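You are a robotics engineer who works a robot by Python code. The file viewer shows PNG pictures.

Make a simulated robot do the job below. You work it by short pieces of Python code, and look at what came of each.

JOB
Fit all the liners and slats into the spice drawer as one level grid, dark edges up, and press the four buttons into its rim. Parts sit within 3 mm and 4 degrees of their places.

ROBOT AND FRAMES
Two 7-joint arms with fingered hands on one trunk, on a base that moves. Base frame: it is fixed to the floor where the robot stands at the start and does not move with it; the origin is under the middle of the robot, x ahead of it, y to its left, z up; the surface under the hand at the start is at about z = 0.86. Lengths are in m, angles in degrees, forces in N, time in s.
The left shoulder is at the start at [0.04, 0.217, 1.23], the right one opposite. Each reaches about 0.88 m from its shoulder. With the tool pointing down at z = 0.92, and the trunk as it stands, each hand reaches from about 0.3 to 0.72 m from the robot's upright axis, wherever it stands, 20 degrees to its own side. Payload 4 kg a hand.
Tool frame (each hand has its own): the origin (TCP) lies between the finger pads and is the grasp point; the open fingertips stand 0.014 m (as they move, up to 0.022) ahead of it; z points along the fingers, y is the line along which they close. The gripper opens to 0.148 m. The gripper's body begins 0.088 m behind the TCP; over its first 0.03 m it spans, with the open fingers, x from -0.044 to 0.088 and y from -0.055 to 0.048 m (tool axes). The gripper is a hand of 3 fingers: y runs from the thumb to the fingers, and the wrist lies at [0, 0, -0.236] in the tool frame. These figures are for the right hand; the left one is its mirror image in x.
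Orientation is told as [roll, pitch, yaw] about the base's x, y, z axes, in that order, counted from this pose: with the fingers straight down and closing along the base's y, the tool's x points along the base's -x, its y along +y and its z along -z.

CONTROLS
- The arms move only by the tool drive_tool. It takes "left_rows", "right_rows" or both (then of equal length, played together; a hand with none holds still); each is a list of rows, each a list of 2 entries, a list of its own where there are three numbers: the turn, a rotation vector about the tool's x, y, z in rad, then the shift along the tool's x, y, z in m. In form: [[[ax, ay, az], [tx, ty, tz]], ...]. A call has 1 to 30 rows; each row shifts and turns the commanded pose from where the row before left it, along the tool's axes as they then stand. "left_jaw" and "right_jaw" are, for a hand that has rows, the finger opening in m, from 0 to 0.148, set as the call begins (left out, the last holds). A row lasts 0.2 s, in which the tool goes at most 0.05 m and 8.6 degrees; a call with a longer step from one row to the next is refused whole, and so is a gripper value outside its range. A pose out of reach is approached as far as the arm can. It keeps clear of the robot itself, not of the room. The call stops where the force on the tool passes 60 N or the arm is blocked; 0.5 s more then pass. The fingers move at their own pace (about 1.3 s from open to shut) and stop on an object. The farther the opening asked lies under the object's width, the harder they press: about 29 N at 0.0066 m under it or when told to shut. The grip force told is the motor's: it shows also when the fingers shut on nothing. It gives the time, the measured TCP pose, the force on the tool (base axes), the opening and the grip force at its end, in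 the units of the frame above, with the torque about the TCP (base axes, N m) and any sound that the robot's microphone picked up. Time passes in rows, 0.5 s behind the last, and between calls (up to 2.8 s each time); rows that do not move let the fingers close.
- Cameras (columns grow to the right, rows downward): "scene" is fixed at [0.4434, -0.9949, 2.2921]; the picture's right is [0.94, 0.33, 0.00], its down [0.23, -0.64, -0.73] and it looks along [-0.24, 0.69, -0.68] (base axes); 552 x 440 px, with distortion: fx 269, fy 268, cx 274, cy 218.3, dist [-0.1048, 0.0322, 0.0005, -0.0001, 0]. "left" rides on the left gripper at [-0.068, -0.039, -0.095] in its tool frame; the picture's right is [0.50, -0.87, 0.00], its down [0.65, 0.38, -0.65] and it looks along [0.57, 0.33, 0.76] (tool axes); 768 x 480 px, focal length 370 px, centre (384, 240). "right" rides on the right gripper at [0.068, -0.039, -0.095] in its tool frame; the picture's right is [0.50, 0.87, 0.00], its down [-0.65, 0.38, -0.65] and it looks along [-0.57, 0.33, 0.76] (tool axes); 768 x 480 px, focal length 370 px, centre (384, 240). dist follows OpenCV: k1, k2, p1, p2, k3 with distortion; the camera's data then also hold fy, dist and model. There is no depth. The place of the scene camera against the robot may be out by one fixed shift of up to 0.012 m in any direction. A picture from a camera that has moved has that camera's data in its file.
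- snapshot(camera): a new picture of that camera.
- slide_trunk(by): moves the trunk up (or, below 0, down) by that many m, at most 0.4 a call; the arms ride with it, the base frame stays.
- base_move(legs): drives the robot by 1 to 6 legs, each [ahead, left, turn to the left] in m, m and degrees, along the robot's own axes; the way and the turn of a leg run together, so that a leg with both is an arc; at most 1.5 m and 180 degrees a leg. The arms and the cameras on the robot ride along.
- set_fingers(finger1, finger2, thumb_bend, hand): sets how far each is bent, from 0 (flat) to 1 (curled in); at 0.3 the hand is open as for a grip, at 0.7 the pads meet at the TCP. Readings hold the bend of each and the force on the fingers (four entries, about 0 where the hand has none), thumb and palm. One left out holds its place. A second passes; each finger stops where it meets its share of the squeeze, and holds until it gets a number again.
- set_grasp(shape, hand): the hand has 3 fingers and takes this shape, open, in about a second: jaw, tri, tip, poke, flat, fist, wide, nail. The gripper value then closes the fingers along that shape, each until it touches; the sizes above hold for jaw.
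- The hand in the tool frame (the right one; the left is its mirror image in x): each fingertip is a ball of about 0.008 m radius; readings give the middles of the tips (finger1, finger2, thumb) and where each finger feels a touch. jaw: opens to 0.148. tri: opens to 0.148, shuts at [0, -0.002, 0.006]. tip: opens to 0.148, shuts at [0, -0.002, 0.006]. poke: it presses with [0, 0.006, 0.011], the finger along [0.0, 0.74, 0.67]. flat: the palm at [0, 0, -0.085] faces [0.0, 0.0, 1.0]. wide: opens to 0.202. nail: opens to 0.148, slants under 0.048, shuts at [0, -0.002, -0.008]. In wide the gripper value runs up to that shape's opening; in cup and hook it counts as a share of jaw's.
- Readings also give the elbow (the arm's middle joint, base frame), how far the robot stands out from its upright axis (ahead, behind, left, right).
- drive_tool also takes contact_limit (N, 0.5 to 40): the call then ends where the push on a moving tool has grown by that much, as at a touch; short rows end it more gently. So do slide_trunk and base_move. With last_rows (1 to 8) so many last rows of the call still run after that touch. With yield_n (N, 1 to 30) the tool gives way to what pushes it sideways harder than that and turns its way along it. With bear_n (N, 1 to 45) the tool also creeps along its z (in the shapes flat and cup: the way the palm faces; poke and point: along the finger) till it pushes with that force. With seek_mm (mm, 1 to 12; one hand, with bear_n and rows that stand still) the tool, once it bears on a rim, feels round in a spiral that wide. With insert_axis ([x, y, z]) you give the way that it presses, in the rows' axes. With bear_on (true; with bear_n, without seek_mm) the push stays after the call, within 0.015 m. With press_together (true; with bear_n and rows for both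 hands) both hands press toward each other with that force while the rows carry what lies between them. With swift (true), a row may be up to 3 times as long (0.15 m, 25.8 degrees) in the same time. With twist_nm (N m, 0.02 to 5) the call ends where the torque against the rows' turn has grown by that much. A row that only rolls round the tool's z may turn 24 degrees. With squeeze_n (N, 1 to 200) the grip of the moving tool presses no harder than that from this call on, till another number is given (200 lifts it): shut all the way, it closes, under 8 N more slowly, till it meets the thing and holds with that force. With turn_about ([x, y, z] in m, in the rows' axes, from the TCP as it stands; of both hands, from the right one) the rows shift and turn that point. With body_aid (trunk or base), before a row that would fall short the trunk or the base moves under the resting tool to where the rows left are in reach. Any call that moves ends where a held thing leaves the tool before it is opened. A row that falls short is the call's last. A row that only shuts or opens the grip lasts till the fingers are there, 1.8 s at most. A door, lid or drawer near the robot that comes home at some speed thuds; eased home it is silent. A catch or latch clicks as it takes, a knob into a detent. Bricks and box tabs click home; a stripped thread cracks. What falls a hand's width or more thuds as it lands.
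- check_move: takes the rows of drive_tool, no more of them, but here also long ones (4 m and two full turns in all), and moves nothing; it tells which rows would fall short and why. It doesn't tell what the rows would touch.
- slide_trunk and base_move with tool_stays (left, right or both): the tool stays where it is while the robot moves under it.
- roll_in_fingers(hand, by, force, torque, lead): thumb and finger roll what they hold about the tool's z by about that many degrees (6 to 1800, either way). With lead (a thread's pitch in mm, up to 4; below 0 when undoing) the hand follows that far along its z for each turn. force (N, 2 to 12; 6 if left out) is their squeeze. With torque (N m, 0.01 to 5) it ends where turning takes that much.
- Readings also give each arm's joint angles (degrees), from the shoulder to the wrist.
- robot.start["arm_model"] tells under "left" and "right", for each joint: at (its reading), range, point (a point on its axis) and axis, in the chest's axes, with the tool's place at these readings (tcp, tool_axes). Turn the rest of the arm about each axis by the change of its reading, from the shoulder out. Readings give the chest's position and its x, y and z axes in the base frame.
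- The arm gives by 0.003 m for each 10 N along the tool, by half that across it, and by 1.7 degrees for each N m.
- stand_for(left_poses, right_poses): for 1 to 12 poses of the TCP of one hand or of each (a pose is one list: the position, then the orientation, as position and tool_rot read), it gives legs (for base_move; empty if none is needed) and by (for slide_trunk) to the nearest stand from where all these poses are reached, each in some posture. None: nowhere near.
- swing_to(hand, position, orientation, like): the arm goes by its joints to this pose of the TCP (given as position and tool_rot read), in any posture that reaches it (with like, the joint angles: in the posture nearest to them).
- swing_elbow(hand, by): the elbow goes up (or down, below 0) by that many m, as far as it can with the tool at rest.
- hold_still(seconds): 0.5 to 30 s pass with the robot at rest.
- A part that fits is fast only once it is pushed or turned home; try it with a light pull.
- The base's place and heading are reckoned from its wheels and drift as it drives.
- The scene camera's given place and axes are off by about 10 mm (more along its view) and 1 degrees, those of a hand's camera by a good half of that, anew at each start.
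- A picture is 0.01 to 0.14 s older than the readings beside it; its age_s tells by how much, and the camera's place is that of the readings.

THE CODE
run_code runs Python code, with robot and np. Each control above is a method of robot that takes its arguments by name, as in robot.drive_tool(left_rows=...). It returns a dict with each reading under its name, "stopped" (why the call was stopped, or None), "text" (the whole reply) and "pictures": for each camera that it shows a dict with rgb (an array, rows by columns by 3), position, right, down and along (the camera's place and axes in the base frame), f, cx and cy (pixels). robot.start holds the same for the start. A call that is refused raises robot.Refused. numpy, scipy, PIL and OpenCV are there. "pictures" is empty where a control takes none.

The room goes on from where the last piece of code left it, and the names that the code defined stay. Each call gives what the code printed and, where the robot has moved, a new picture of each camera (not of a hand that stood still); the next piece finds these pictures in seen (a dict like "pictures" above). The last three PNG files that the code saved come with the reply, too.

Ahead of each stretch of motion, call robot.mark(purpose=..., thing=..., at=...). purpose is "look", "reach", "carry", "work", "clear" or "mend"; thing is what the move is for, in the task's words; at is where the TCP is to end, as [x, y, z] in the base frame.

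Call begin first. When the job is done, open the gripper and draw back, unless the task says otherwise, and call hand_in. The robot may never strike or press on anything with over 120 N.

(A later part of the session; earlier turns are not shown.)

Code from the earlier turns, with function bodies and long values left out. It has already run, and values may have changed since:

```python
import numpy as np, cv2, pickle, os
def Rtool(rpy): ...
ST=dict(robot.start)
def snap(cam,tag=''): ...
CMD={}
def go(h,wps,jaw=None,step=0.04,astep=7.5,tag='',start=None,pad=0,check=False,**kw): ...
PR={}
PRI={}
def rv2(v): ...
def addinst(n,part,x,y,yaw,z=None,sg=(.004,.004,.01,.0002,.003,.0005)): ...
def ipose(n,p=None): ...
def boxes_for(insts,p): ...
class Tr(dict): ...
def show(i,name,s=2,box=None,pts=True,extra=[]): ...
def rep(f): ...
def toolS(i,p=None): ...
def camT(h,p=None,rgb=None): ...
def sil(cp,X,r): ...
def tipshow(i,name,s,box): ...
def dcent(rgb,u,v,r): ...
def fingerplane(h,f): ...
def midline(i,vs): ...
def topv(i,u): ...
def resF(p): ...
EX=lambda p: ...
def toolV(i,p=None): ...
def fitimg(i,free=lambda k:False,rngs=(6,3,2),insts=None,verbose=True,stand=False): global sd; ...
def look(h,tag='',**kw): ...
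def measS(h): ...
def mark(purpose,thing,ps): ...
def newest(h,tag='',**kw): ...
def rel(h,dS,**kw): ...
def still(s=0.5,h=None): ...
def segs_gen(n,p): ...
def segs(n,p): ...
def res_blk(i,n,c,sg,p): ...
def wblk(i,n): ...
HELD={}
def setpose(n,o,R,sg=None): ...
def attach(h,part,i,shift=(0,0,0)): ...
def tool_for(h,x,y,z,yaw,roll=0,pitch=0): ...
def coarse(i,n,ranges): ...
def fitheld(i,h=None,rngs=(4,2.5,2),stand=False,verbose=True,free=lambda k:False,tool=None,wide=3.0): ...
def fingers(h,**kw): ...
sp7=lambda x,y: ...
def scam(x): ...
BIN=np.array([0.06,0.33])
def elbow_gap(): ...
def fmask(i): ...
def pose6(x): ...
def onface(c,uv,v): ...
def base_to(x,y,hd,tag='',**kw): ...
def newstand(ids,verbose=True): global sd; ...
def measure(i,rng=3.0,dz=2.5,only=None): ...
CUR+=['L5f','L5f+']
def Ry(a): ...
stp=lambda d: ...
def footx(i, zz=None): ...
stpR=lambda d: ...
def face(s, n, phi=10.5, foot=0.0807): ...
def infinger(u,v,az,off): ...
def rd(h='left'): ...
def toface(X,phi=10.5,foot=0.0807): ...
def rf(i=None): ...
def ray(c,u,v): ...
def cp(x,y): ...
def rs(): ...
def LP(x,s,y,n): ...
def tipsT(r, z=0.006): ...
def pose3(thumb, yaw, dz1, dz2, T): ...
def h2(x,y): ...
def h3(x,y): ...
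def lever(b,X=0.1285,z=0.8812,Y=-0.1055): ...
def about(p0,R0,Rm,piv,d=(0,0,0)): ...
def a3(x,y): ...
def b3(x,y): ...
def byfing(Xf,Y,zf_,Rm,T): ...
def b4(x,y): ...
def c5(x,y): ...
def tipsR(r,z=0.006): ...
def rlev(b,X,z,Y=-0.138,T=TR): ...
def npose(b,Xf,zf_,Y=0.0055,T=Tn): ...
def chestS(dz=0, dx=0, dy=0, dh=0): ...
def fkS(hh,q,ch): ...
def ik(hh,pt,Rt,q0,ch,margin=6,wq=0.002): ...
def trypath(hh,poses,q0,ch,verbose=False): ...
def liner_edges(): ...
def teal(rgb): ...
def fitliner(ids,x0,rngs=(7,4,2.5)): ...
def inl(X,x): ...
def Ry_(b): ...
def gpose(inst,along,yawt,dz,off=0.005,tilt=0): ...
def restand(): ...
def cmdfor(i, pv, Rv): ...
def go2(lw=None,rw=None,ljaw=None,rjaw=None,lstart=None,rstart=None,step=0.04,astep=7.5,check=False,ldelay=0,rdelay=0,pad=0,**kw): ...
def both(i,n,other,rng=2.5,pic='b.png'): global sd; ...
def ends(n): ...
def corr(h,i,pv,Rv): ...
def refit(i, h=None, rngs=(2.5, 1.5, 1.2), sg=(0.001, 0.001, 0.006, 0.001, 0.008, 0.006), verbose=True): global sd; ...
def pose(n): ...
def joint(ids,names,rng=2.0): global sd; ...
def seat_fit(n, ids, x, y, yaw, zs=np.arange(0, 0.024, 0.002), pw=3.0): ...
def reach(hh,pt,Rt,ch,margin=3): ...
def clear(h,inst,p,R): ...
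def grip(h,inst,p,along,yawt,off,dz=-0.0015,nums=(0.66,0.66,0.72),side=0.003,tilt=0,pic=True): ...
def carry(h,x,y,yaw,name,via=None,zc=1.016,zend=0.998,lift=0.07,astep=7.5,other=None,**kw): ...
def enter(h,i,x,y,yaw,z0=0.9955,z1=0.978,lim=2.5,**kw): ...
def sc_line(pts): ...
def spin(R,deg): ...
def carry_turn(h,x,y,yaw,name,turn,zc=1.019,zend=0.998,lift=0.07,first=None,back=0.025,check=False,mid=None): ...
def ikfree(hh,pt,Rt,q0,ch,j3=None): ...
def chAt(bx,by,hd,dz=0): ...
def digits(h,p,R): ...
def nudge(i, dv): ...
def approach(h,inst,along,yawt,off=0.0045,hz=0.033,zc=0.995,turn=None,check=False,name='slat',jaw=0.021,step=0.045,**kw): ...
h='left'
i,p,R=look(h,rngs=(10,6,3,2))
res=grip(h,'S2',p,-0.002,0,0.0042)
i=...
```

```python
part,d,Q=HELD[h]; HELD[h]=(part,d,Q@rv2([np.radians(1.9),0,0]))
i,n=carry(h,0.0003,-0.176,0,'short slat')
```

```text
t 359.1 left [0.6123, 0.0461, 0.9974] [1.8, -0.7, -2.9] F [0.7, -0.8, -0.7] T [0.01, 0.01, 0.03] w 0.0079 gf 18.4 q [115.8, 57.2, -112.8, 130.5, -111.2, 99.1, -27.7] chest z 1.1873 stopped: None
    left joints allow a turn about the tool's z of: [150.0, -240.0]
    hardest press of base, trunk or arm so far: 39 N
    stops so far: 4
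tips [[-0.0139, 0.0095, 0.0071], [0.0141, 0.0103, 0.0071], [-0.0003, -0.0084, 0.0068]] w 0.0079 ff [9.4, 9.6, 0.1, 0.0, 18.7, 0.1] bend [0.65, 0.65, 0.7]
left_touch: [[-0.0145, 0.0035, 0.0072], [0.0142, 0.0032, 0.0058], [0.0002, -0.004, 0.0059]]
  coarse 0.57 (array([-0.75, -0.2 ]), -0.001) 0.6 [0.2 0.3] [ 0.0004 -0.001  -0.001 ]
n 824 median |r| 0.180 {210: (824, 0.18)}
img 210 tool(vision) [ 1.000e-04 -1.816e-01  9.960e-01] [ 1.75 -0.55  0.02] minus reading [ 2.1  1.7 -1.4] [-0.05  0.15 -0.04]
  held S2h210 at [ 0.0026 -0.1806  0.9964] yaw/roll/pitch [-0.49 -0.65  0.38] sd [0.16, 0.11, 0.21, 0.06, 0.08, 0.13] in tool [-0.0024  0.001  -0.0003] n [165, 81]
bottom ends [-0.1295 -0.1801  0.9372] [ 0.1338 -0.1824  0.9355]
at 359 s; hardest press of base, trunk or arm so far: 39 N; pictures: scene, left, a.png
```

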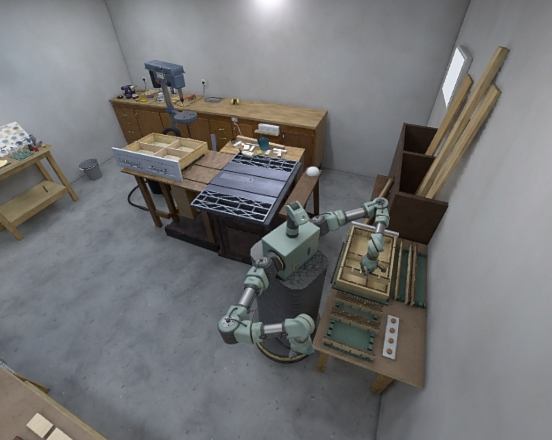

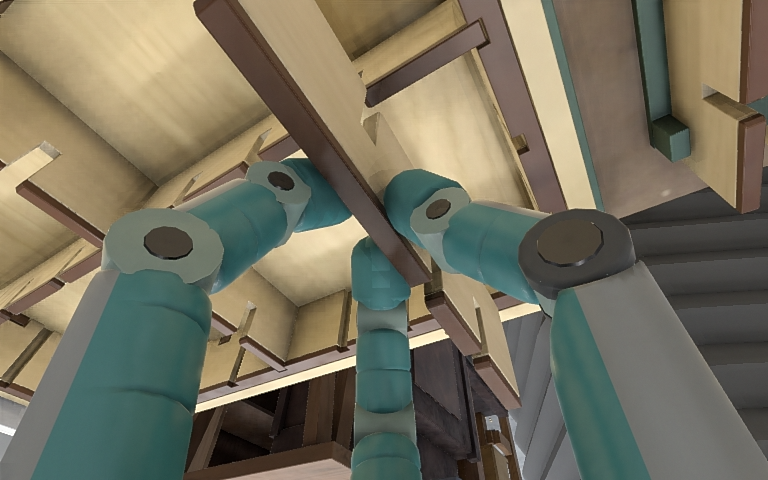

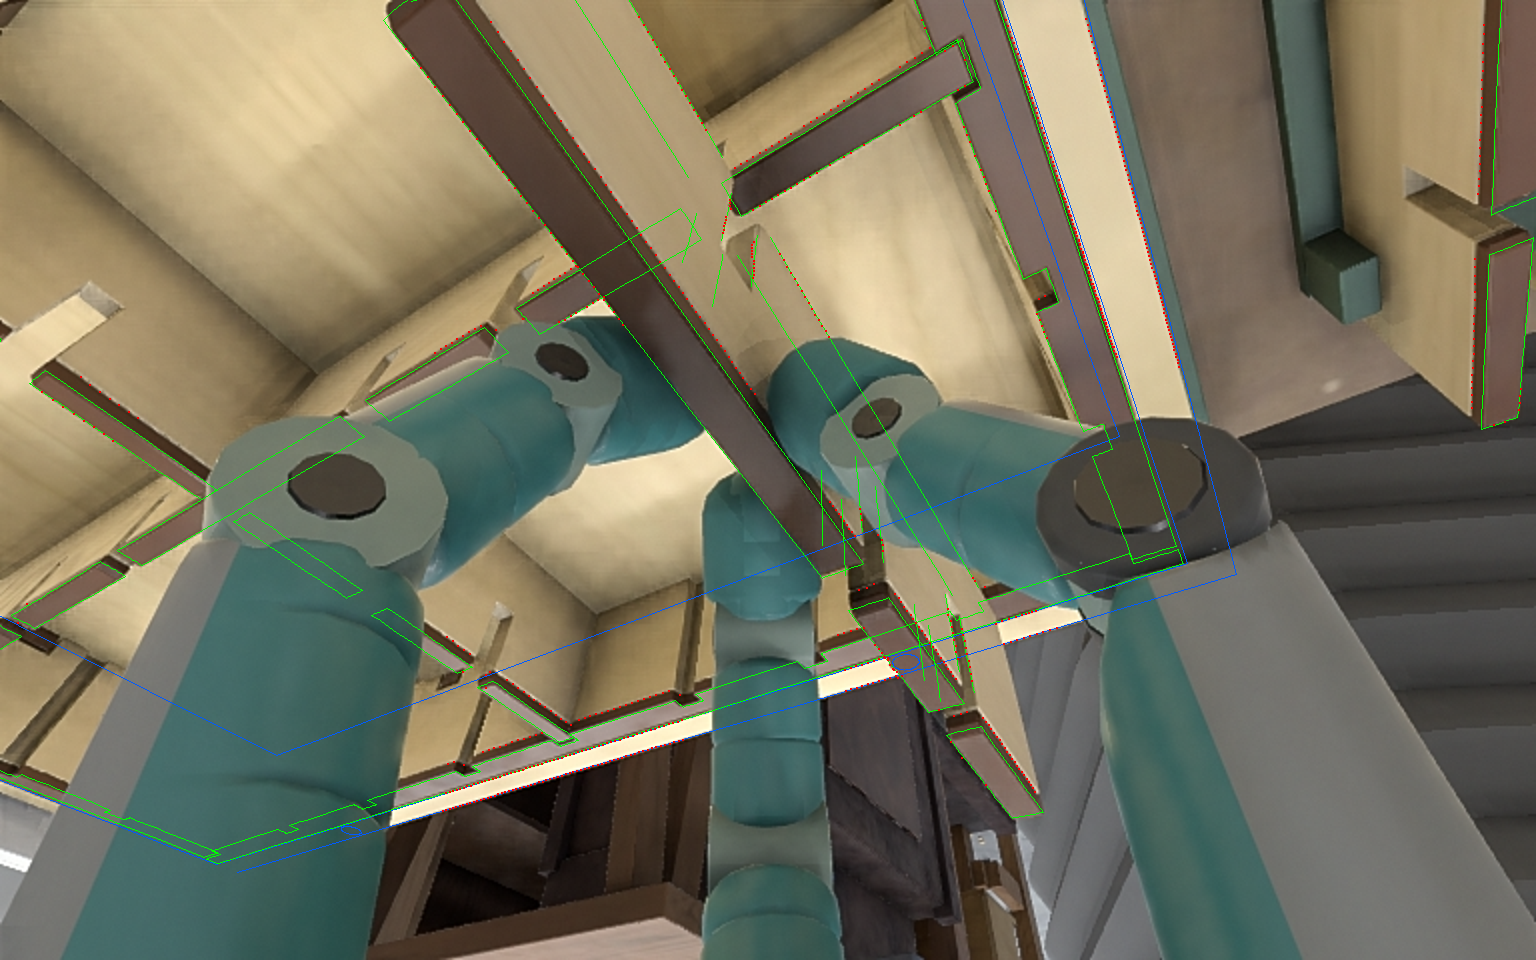

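```python
i,n,r=enter(h,i,0.0003,-0.176,0)
```

```text
t 361.6 left [0.6105, 0.0541, 0.9798] [2.7, -1.2, -2.3] F [-0.5, -0.8, -1.0] T [-0.02, -0.01, 0.01] w 0.008 gf 19.2 q [114.0, 58.0, -114.1, 131.9, -114.2, 98.3, -25.8] chest z 1.1873 stopped: None
    left joints allow a turn about the tool's z of: [150.0, -240.0]
    hardest press of base, trunk or arm so far: 39 N
    stops so far: 4
tips [[-0.0136, 0.01, 0.0066], [0.0147, 0.0109, 0.0062], [0.0002, -0.008, 0.0048]] w 0.008 ff [9.4, 9.7, 0.0, 0.1, 19.7, 0.0] bend [0.65, 0.65, 0.69]
left_touch: [[-0.014, 0.0052, 0.0061], [0.0139, 0.0051, 0.0063], [-0.0002, -0.0023, 0.006]]
n 580 median |r| 0.173 {211: (580, 0.17)}
img 211 tool(vision) [-0.0022 -0.1745  0.9782] [ 2.91 -1.05  0.55] minus reading [ 1.9  0.9 -1.6] [ 0.21  0.15 -0.11]
  held S2h211 at [-3.000e-04 -1.722e-01  9.790e-01] yaw/roll/pitch [ 0.11  0.73 -1.06] in tool [-0.0019  0.0023 -0.0007] n [155, 7]
bottom ends [-0.1309 -0.1717  0.9166] [ 0.1324 -0.1712  0.9214]
at 362 s; hardest press of base, trunk or arm so far: 39 N; pictures: scene, left, a.png
```

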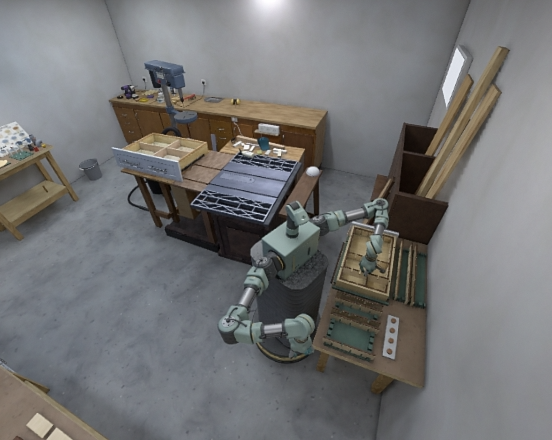

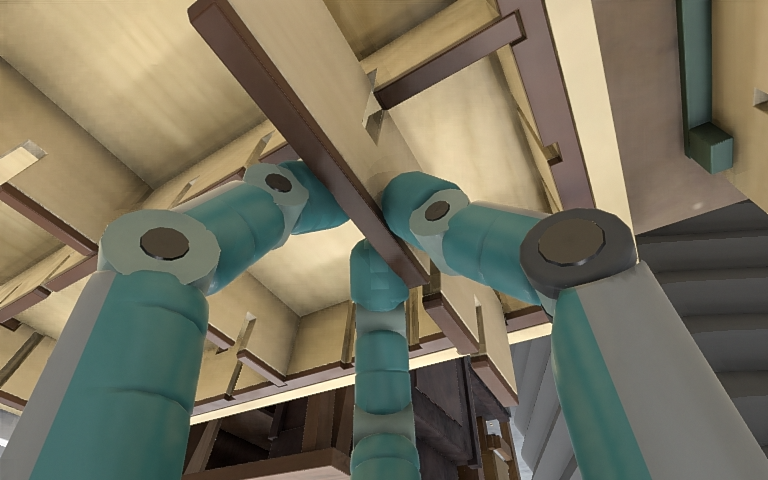

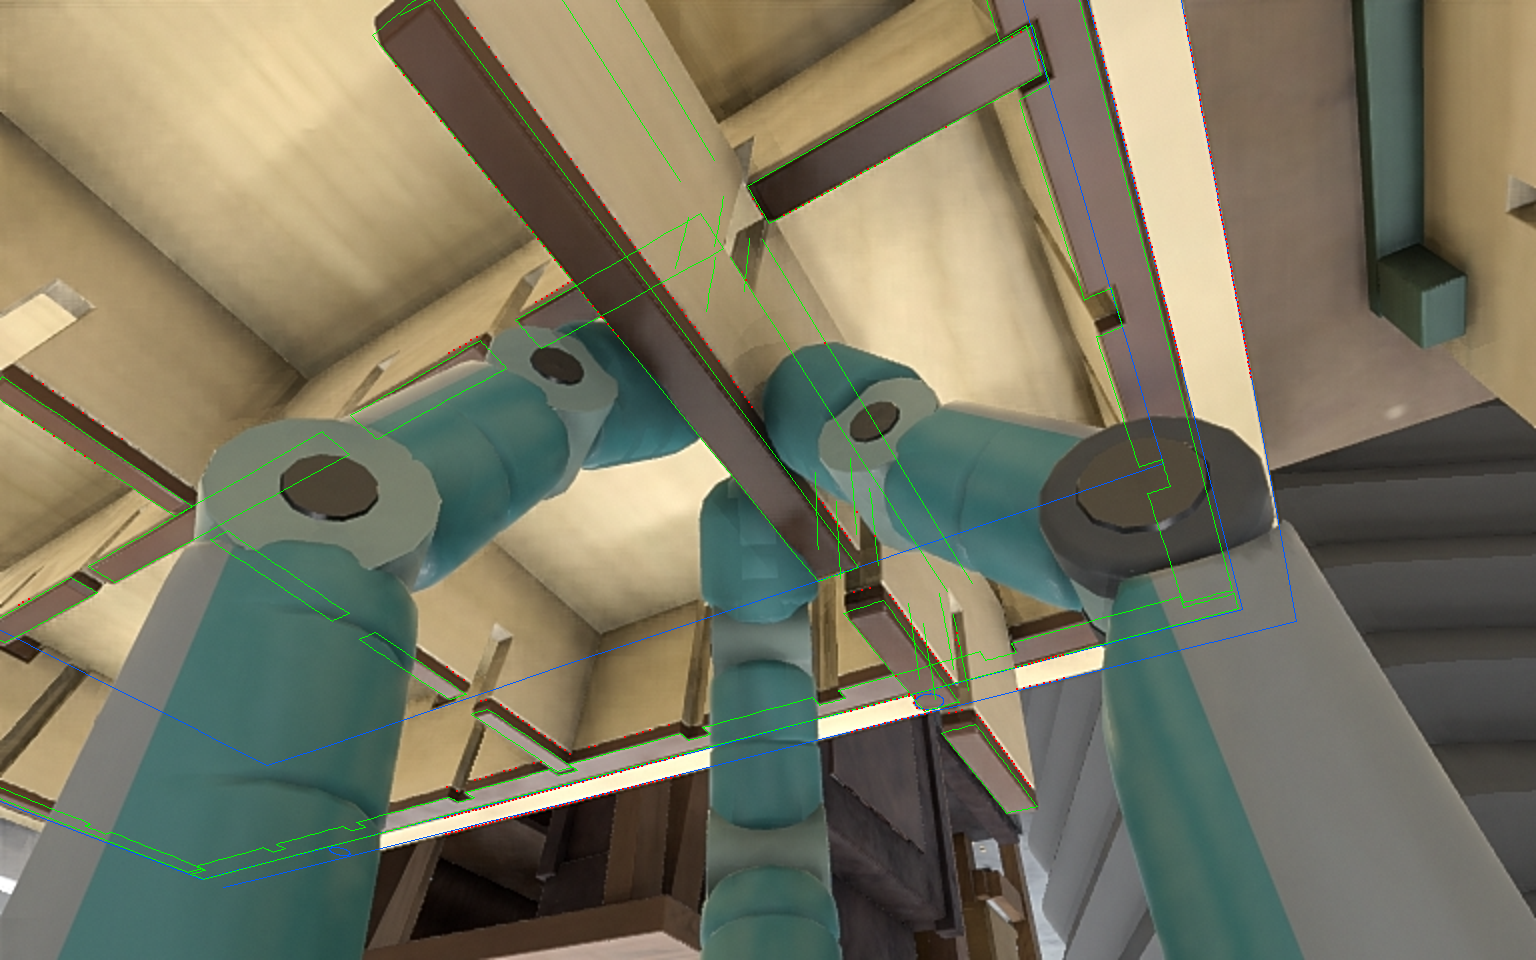

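```python
n=fitheld(i,wide=1.5); ends(n); show(i,'a.png',2)
```

```text
coarse 0.59 (array([0. , 0.1]), 0) 0.62 [0. 0.] [-0.0004  0.001   0.001 ]
n 699 median |r| 0.176 {211: (699, 0.17)}
img 211 tool(vision) [-0.0021 -0.1743  0.9785] [ 2.79 -1.03  0.56] minus reading [ 2.   1.1 -1.3] [ 0.09  0.17 -0.1 ]
  held S2h211 at [-2.000e-04 -1.720e-01  9.795e-01] yaw/roll/pitch [ 0.05 -3.55 -1.11] sd [0.16, 0.12, 0.21, 0.07, 0.09, 0.12] in tool [-0.002   0.0023 -0.0008] n [160, 83]
bottom ends [-0.1307 -0.1759  0.9171] [ 0.1326 -0.1755  0.9222]
at 362 s; hardest press of base, trunk or arm so far: 39 N; pictures: a.png
```

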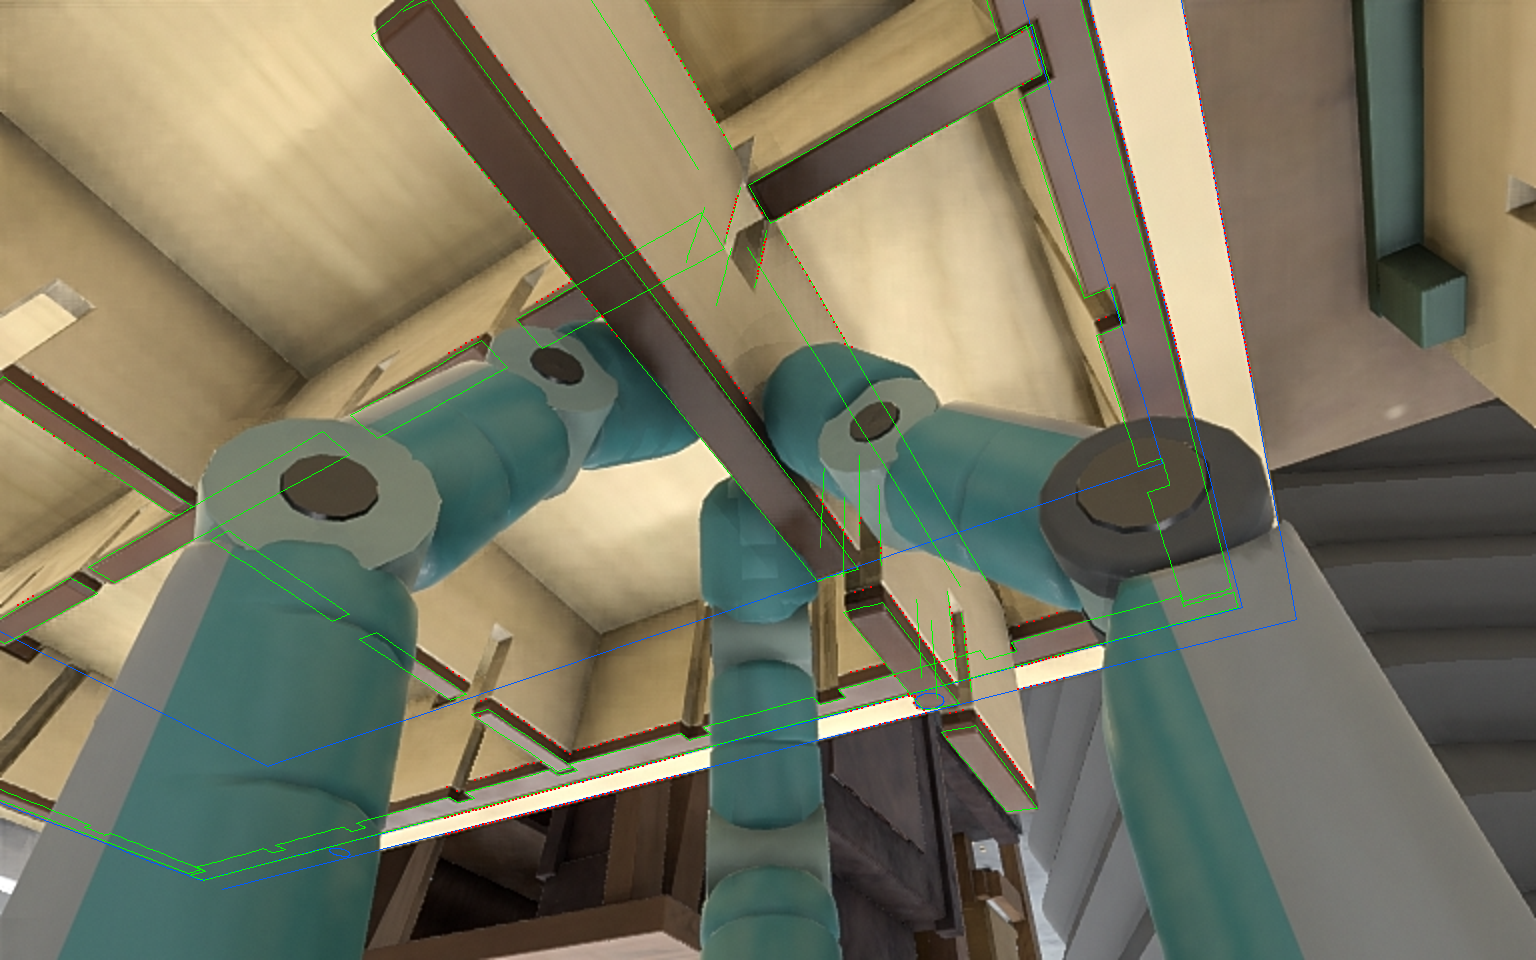

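```python
def lower(h,i,n,x,y,yaw,ztop=None,lim=6,gap=0.002,keep_roll=True,first=0.006):
    roll=np.degrees(PR[n+'.roll']) if keep_roll else 0
    if abs(((np.degrees(PR[n+'.yaw'])-yaw+180)%360)-180)>90: raise Exception('yaw')
    if ztop is None:
        pv,Rv=tool_for(h,x,y,0.95,yaw,roll=roll); zt=digits(h,pv,Rv)[:,0,2].mean()
        ztop=0.95+(0.9312+0.009+gap-zt)
    pa,Ra=corr(h,i,*tool_for(h,x,y,ztop,yaw,roll=roll)); p0,R0=CMD[h]
    a=pa.copy(); a[2]=p0[2]-first
    print('ztop',round(ztop,4))
    r=go(h,[(a,Ra,0.003),(pa,Ra,0.004)],start=CMD[h],contact_limit=lim)
    rd(h); e=snap(h); i=e['id']; n=fitheld(i,wide=1.0); ends(n); show(i,'a.png',2); return i,n,r
i,n,r=lower(h,i,n,0.0003,-0.176,0)
```

```text
ztop 0.9488
t 364.2 left [0.6116, 0.0497, 0.9494] [2.7, -0.2, -2.3] F [-1.0, 4.4, 1.5] T [0.02, 0.01, -0.03] w 0.0074 gf 21.1 q [109.1, 56.9, -114.9, 130.7, -116.5, 95.0, -23.9] chest z 1.1876 stopped: None
    left joints allow a turn about the tool's z of: [150.0, -230.0]
    hardest press of base, trunk or arm so far: 39 N
    stops so far: 4
tips [[-0.0136, 0.01, 0.0066], [0.014, 0.0102, 0.0061], [-0.0005, -0.0081, 0.0059]] w 0.0074 ff [11.6, 11.5, 0.0, 0.0, 18.7, 0.0] bend [0.65, 0.65, 0.69]
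left_touch: [[-0.0136, 0.0052, 0.0062], [0.0143, 0.0053, 0.0058], [0.0003, -0.0032, 0.0059]]
  coarse 0.52 (array([-0.25,  0.2 ]), -0.001) 0.56 [0. 0.] [-0.0004  0.001   0.001 ]
n 595 median |r| 0.273 {212: (595, 0.27)}
img 212 tool(vision) [-0.0028 -0.1782  0.9485] [ 2.63 -0.09  0.66] minus reading [-0.   1.5 -0.9] [-0.07  0.11  0.  ]
  held S2h212 at [-0.0012 -0.1768  0.9494] yaw/roll/pitch [0.02 1.65 0.12] sd [0.43, 0.17, 0.35, 0.07, 0.11, 0.13] in tool [-0.0016  0.0014 -0.0008] n [151, 57]
bottom ends [-0.133  -0.1751  0.8897] [ 0.1303 -0.1751  0.8891]
at 364 s; hardest press of base, trunk or arm so far: 39 N; pictures: scene, left, a.png
```

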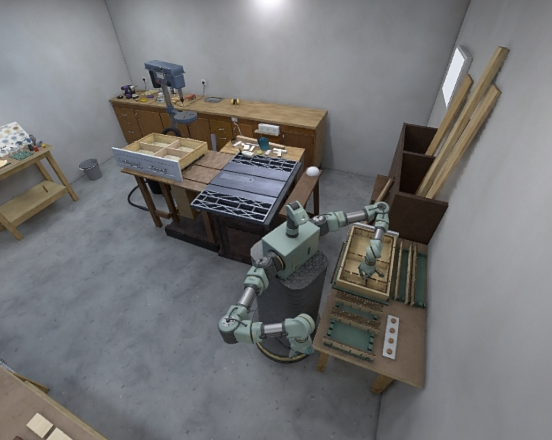

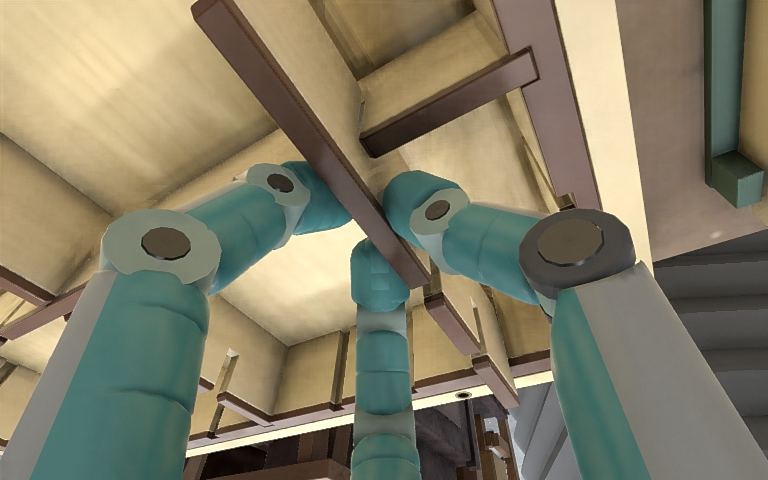

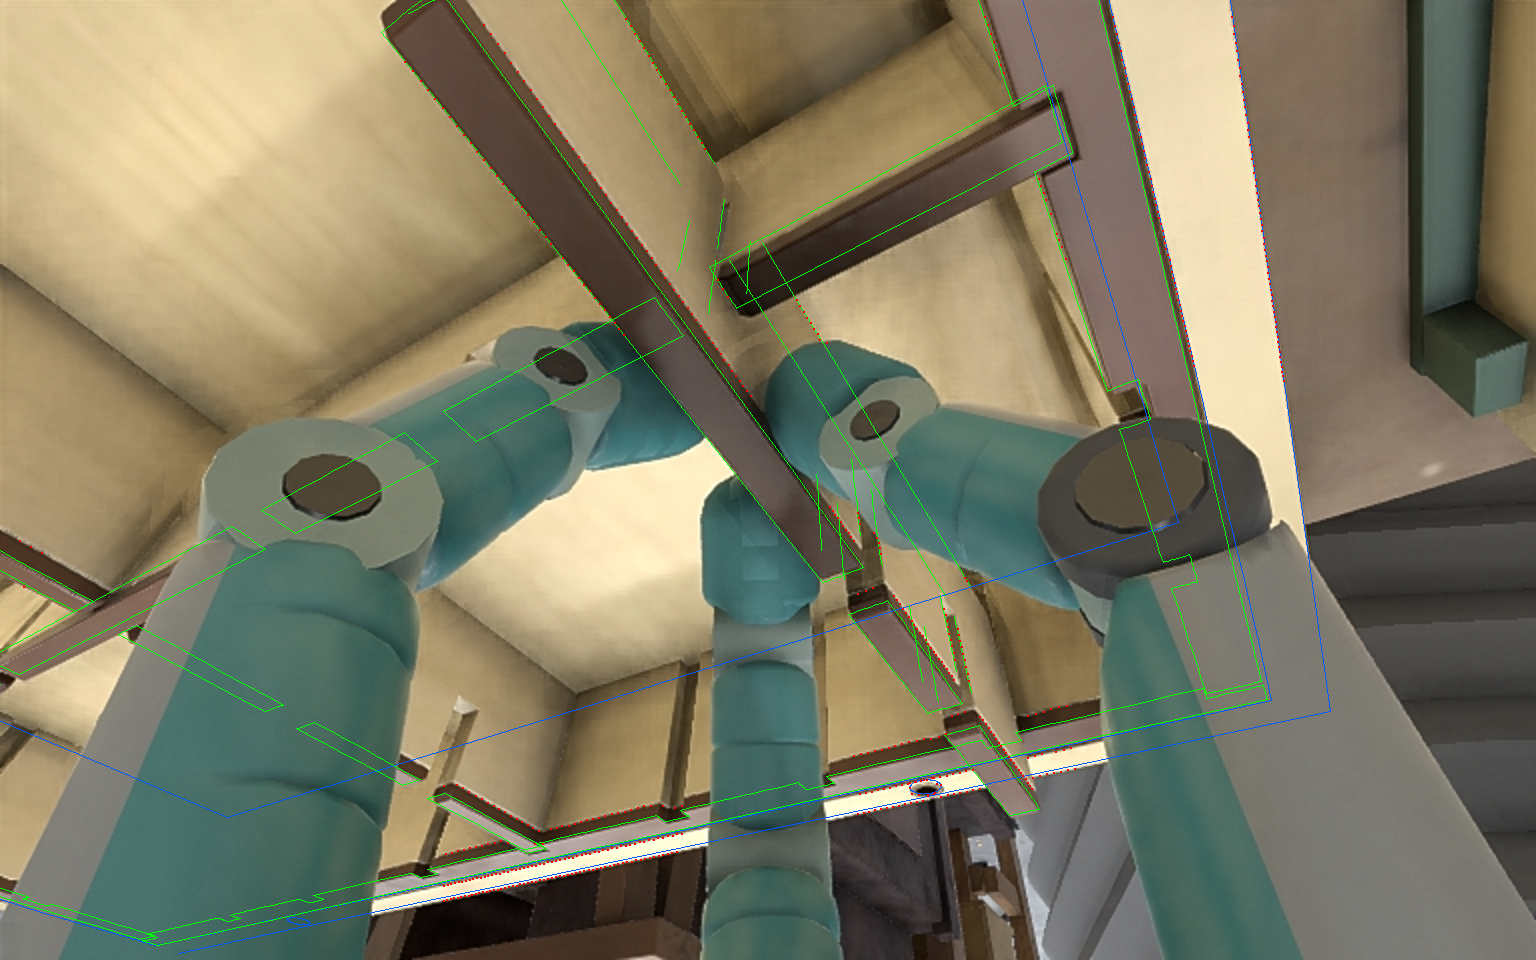

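```python
def release(h,i,name,part,x,y,yaw,thing,jaw=0.034,rise=0.035,shift=(0,0,0)):
    p0,R0=CMD[h]; s=np.array(shift,float)
    mark('clear',thing,toolV(i)[0]+[0,0,rise])
    r=go(h,[(p0+s+[0,0,0.001],R0,max(0.0005,np.linalg.norm(s)/2+1e-4)),(p0+s+[0,0,0.004],R0,0.003),(p0+s+[0,0,rise],R0,0.016)],start=CMD[h],jaw=jaw)
    print([l for l in r['text'].split('\n') if 'sound' in l.lower()])
    HELD[h]=None; addinst(name,part,x,y,yaw,z=0.9312); CUR.append(name)
    e=snap(h); i=e['id']; fitimg(i,insts=[c for c in CUR if c!=name],rngs=(8,5,3,2))
    seat_fit(name,[i],x,y,yaw); show(i,'a.png',2); return i
i=release(h,i,'G2','S2',0.0,-0.176,0,'short slat',shift=(0,0.001,0))
```

```text
t 366.7 left [0.6121, 0.0491, 0.9831] [2.7, -0.2, -2.3] F [-0.1, -0.6, -0.2] T [-0.01, -0.02, -0.04] w 0.0347 gf 0.1 q [113.6, 57.4, -112.9, 130.6, -112.8, 99.0, -26.9] chest z 1.1878 stopped: None
    left joints allow a turn about the tool's z of: [150.0, -240.0]
    hardest press of base, trunk or arm so far: 39 N
    stops so far: 4
[]
n 433 median |r| 1.171 {213: (433, 1.17)}
img 213 tool(vision) [-1.000e-04 -1.790e-01  9.838e-01] [2.43 0.13 0.9 ] minus reading [2.2 1.3 0.7] [-0.27  0.33  0.24]
G2 [ 0.0015 -0.1763  0.9307] yaw/roll/pitch [0.14 0.01 0.38]
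  end heights over flush mm [ 0.4 -1.3] coarse 0.0 0.0
at 367 s; hardest press of base, trunk or arm so far: 39 N; pictures: scene, left, a.png
```

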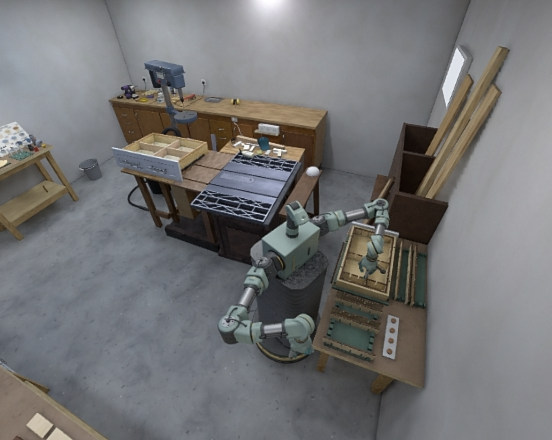

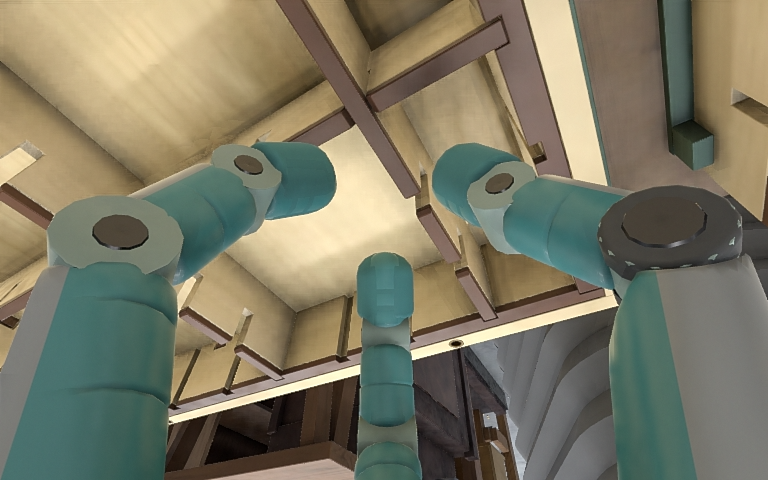

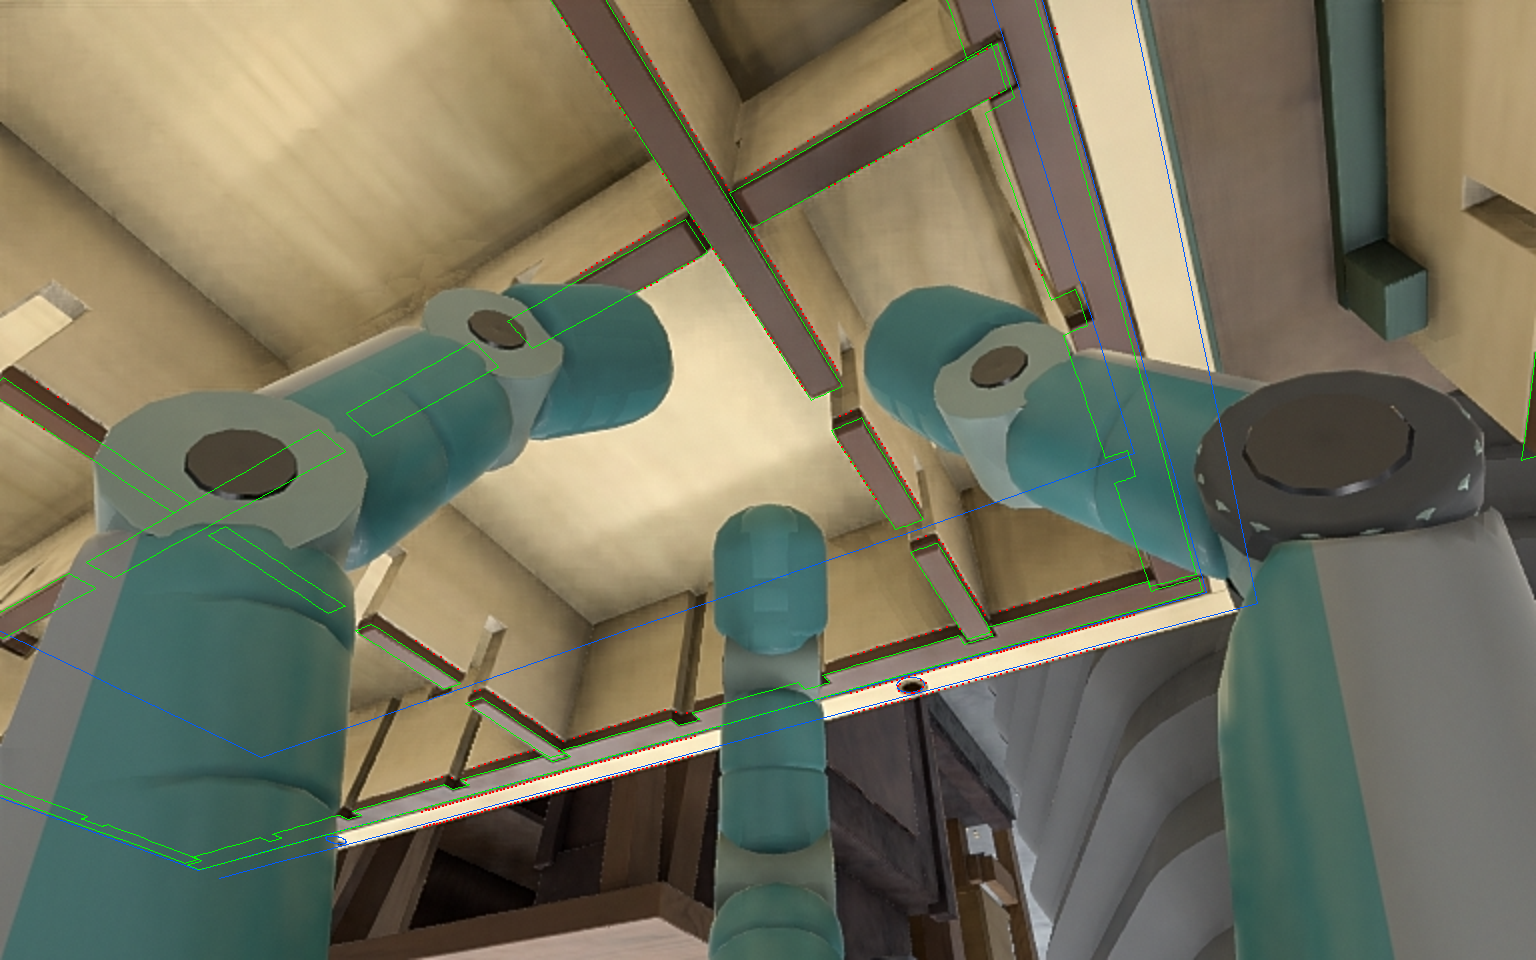

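```python
NOM={'G4':('S4',0.0003,-0.008,0),'G6':('L6',0.0163,0,90),'G2':('S2',0.0003,-0.176,0)}
def nominal():
    for k,(pt,x,y,yw) in NOM.items(): addinst(k,pt,x,y,yw,z=0.9312,sg=(.0007,.0007,.002,.0002,.003,.0005))
def camfit(i,rngs=(8,5,3,2),verbose=True,excl=()):
    for a in ('tx','ty','tz','rx','ry','rz'):
        k=f'i{i}_{a}'
        if k in PR: PR[k]=PRI[k]
    return fitimg(i,insts=[c for c in CUR if c not in NOM and c not in excl],rngs=rngs,verbose=verbose)
def settle(i,excl=()):
    nominal(); camfit(i,excl=excl)
    G=[c for c in CUR if c in NOM and c not in excl]
    p,R=fitimg(i,free=lambda k:k.split('.')[0] in G,rngs=(4,3,2),insts=[c for c in CUR if c not in excl])
    for g in G: print('  ',g,np.round(ipose(g)[0],4),np.round(np.degrees(PR[g+'.yaw']),2))
    return p,R
print([k for k in PR if k.startswith('i213_')])
settle(213); show(213,'a.png',2)
r=approach('left','S6',-0.002,0,check=True)
```

```text
['i213_tx', 'i213_rx', 'i213_ty', 'i213_ry', 'i213_tz', 'i213_rz']
n 463 median |r| 1.195 {213: (463, 1.2)}
img 213 tool(vision) [-0.0022 -0.1783  0.9836] [ 2.51 -0.24  0.74] minus reading [0.1 2.  0.5] [-0.19 -0.04  0.08]
n 710 median |r| 0.387 {213: (710, 0.39)}
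img 213 tool(vision) [-0.0022 -0.1783  0.9834] [ 2.5  -0.15  0.73] minus reading [0.1 2.  0.3] [-0.2   0.05  0.07]
   G4 [ 5.000e-04 -7.900e-03  9.312e-01] 0.08
   G6 [1.620e-02 2.000e-04 9.313e-01] 89.99
   G2 [ 3.000e-04 -1.759e-01  9.312e-01] -0.06
9 every row is in reach
left fingertips at the last pose, as now bent (base frame): [[0.624, -0.186, 0.951], [0.58, -0.182, 0.951], [0.6, -0.222, 0.951]]
at 367 s; hardest press of base, trunk or arm so far: 39 N; pictures: scene, a.png
```

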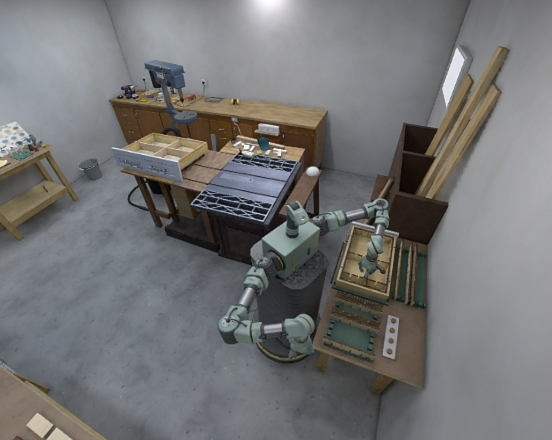

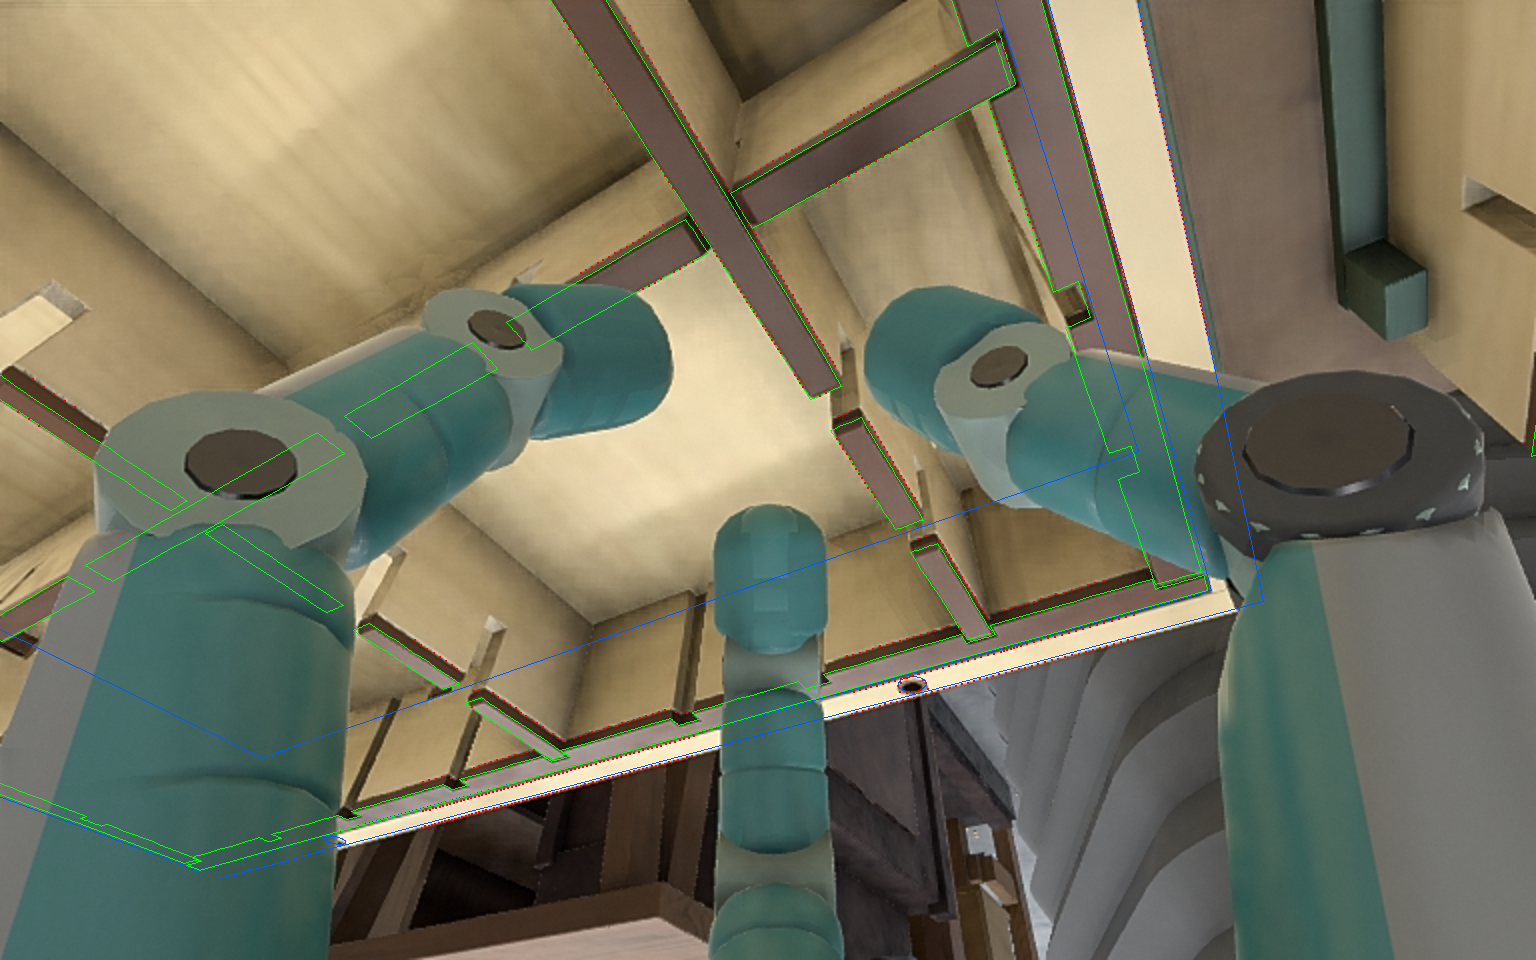

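```python
r=approach(h,'S6',-0.002,0,name='short slat')
i,p,R=look(h,rngs=(10,6,3,2)); clear(h,'S6',p,R); show(i,'a.png',2)
```

```text
t 369.1 left [0.6011, -0.1953, 0.9562] [0.0, -0.4, -2.8] F [-0.1, -0.3, 0.0] T [-0.01, 0.0, 0.01] w 0.0212 gf 0.0 q [100.7, 19.7, -104.3, 103.3, -110.5, 92.4, -13.0] chest z 1.1916 stopped: None
    left joints allow a turn about the tool's z of: [160.0, -220.0]
    hardest press of base, trunk or arm so far: 39 N
    stops so far: 4
n 561 median |r| 0.145 {214: (561, 0.15)}
img 214 tool(vision) [-0.0018 -0.4225  0.9566] [-0.15 -0.28  0.2 ] minus reading [-1.2  2.5  0.4] [-0.15  0.12  0.04]
  tip along 14.2  gap 1.5  height 25.8
  tip along -18.0  gap 2.0  height 26.1
  tip along -1.5  gap 2.3  height 25.7
at 369 s; hardest press of base, trunk or arm so far: 39 N; pictures: scene, left, a.png
```

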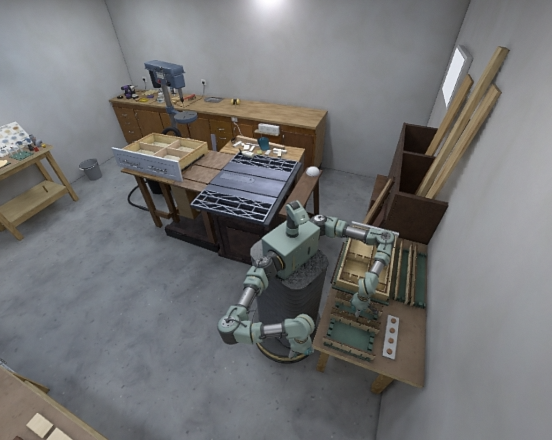

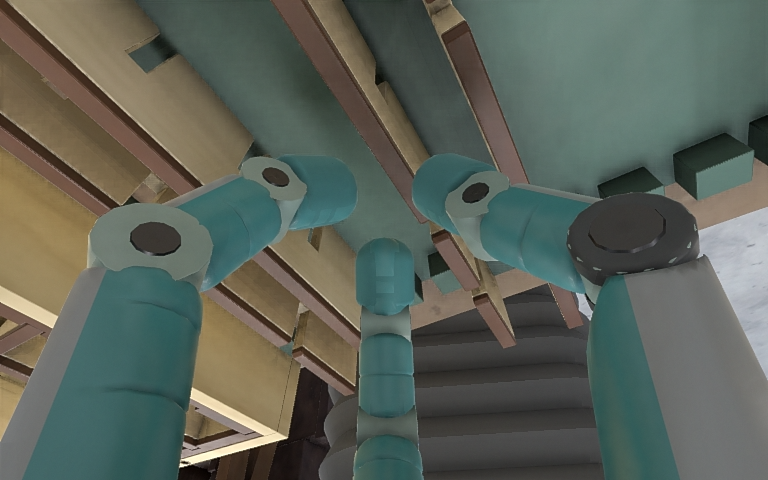

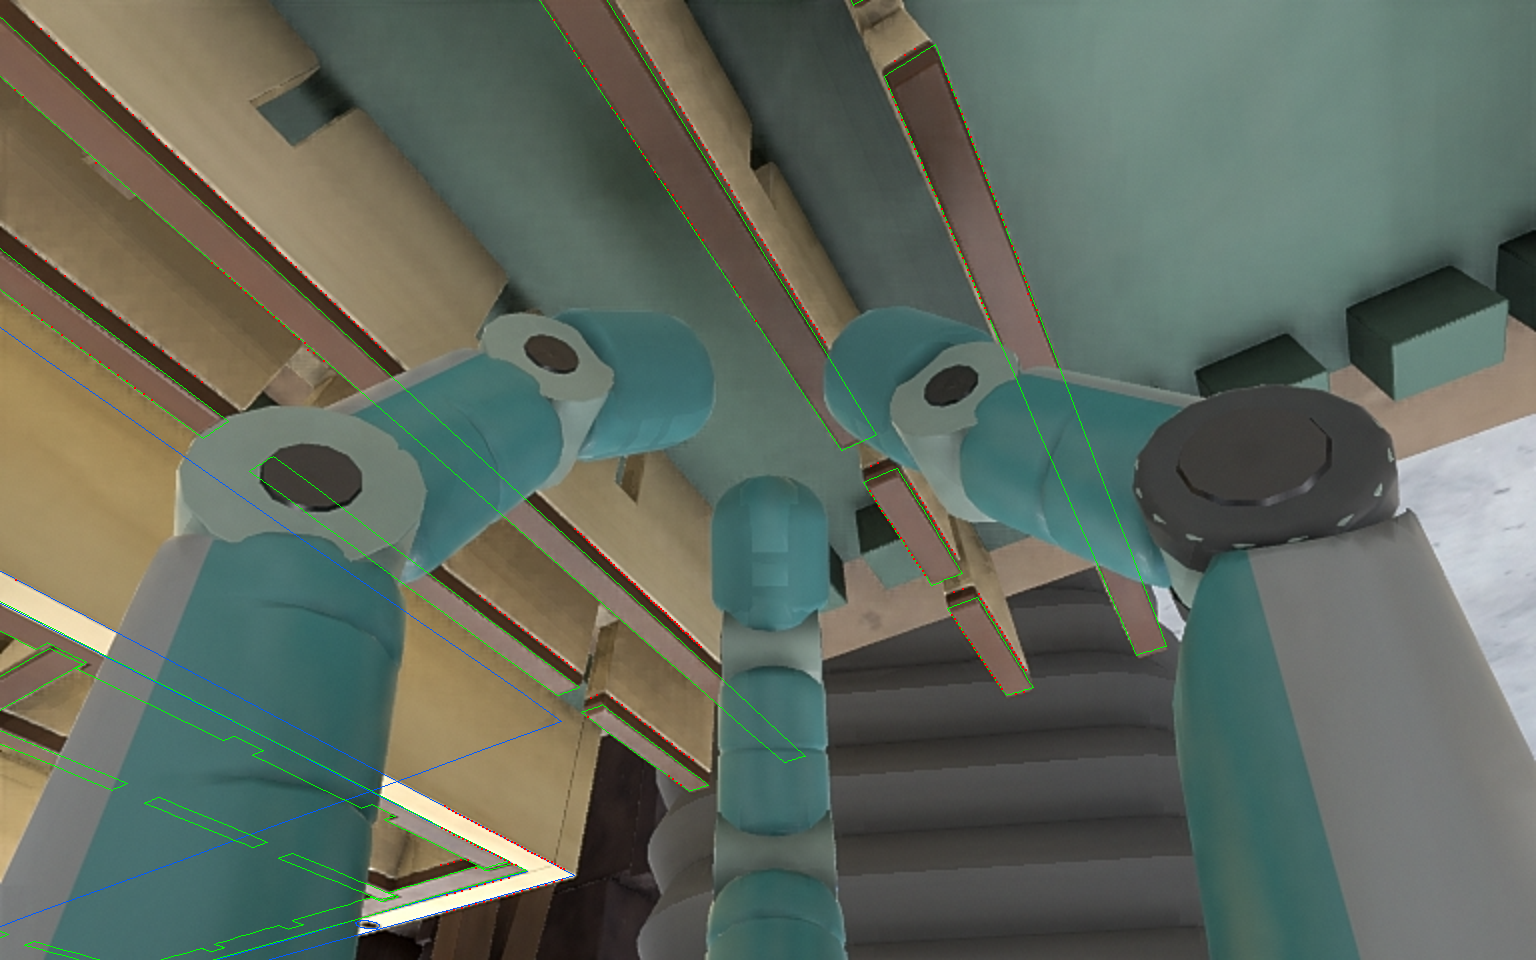

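```python
res=grip(h,'S6',p,-0.002,0,0.0042); print(res)
if res: i,n=res
ch=chestS(); q0=ST['left_joints'] if 'left_joints' in ST else None
print([k for k in ST if 'joint' in k], BIN)
q=np.array(q0,float)
for Y in (-0.3,-0.15,0,0.1,0.168):
    q,e=ikfree('left',np.array([0,Y,1.0]),Rtool([0,0,0]),q,ch); J=fkS('left',q,ch)[2]; print(Y,q,e,'elbow',np.round(J[3],3),'wrist',np.round(J[5],3))
```

```text
t 371.2 left [0.5993, -0.201, 0.9233] [0.0, -0.4, -2.8] F [-0.1, 0.4, 0.9] T [-0.02, -0.03, 0.0] w 0.0211 gf 0.1 q [97.0, 18.4, -105.8, 101.8, -113.1, 89.9, -11.5] chest z 1.1916 stopped: None
    left joints allow a turn about the tool's z of: [160.0, -210.0]
    hardest press of base, trunk or arm so far: 39 N
    stops so far: 4
tips [[-0.0159, 0.0083, 0.0059], [0.0163, 0.0089, 0.0055], [-0.0001, -0.0193, 0.006]] w 0.0211 ff [0.2, 0.2, 0.0, 0.0, 0.5, 0.1] bend [0.65, 0.65, 0.64]
left_touch: [-, -, [-0.0002, -0.0337, -0.004]]
t 372.5 left [0.5991, -0.2007, 0.9236] [0.1, -0.3, -2.8] F [-0.2, 0.2, 0.8] T [0.05, 0.06, -0.02] w 0.0076 gf 22.9 q [97.1, 18.4, -105.8, 101.8, -113.0, 89.9, -11.5] chest z 1.1916 stopped: None
    hardest press of base, trunk or arm so far: 39 N
    stops so far: 4
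   tips [[-0.0134, 0.0103, 0.0066], [0.0149, 0.0102, 0.0068], [0.0001, -0.0077, 0.0063]] ff [11.3, 12.0, 0.1, 0.0, 22.7, 0.1] bend [0.65, 0.65, 0.69] [[-0.0139, 0.0038, 0.0064], [0.0133, 0.0048, 0.007], [0.0001, -0.0036, 0.0058]]
  coarse 0.51 (array([-0.5, -0.3]), -0.001) 0.57 [0.2 0.3] [0.0004 0.     0.001 ]
n 507 median |r| 0.123 {215: (507, 0.12)}
img 215 tool(vision) [-0.0013 -0.4285  0.9223] [ 0.13 -0.2   0.04] minus reading [ 1.1  1.9 -1.3] [ 0.03  0.1  -0.12]
  held S6h215 at [ 1.000e-04 -4.277e-01  9.240e-01] yaw/roll/pitch [-0.17  0.05  0.28] sd [0.17, 0.09, 0.21, 0.06, 0.09, 0.11] in tool [-0.0014  0.0009 -0.0017] n [197, 85]
(215, 'S6h215')
['left_joint angles', 'right_joint angles', "left joints allow a turn about the tool's z of", "right joints allow a turn about the tool's z of"] [0.06 0.33]
Traceback (most recent call last):
  File "code241", line 7, in <module>
    q,e=ikfree('left',np.array([0,Y,1.0]),Rtool([0,0,0]),q,ch); J=fkS('left',q,ch)[2]; print(Y,q,e,'elbow',np.round(J[3],3),'wrist',np.round(J[5],3))
        ~~~~~~^^^^^^^^^^^^^^^^^^^^^^^^^^^^^^^^^^^^^^^^^^^^^^^^
  File "code207", line 8, in ikfree
    s=least_squares(f,np.clip(q0,lo+.01,hi-.01),bounds=(lo,hi)); return np.round(s.x,1),round(np.linalg.norm(f(s.x)[:3]),1)
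ValueError: Initial guess is outside of provided bounds
at 373 s; hardest press of base, trunk or arm so far: 39 N; pictures: scene, left, a.png
```

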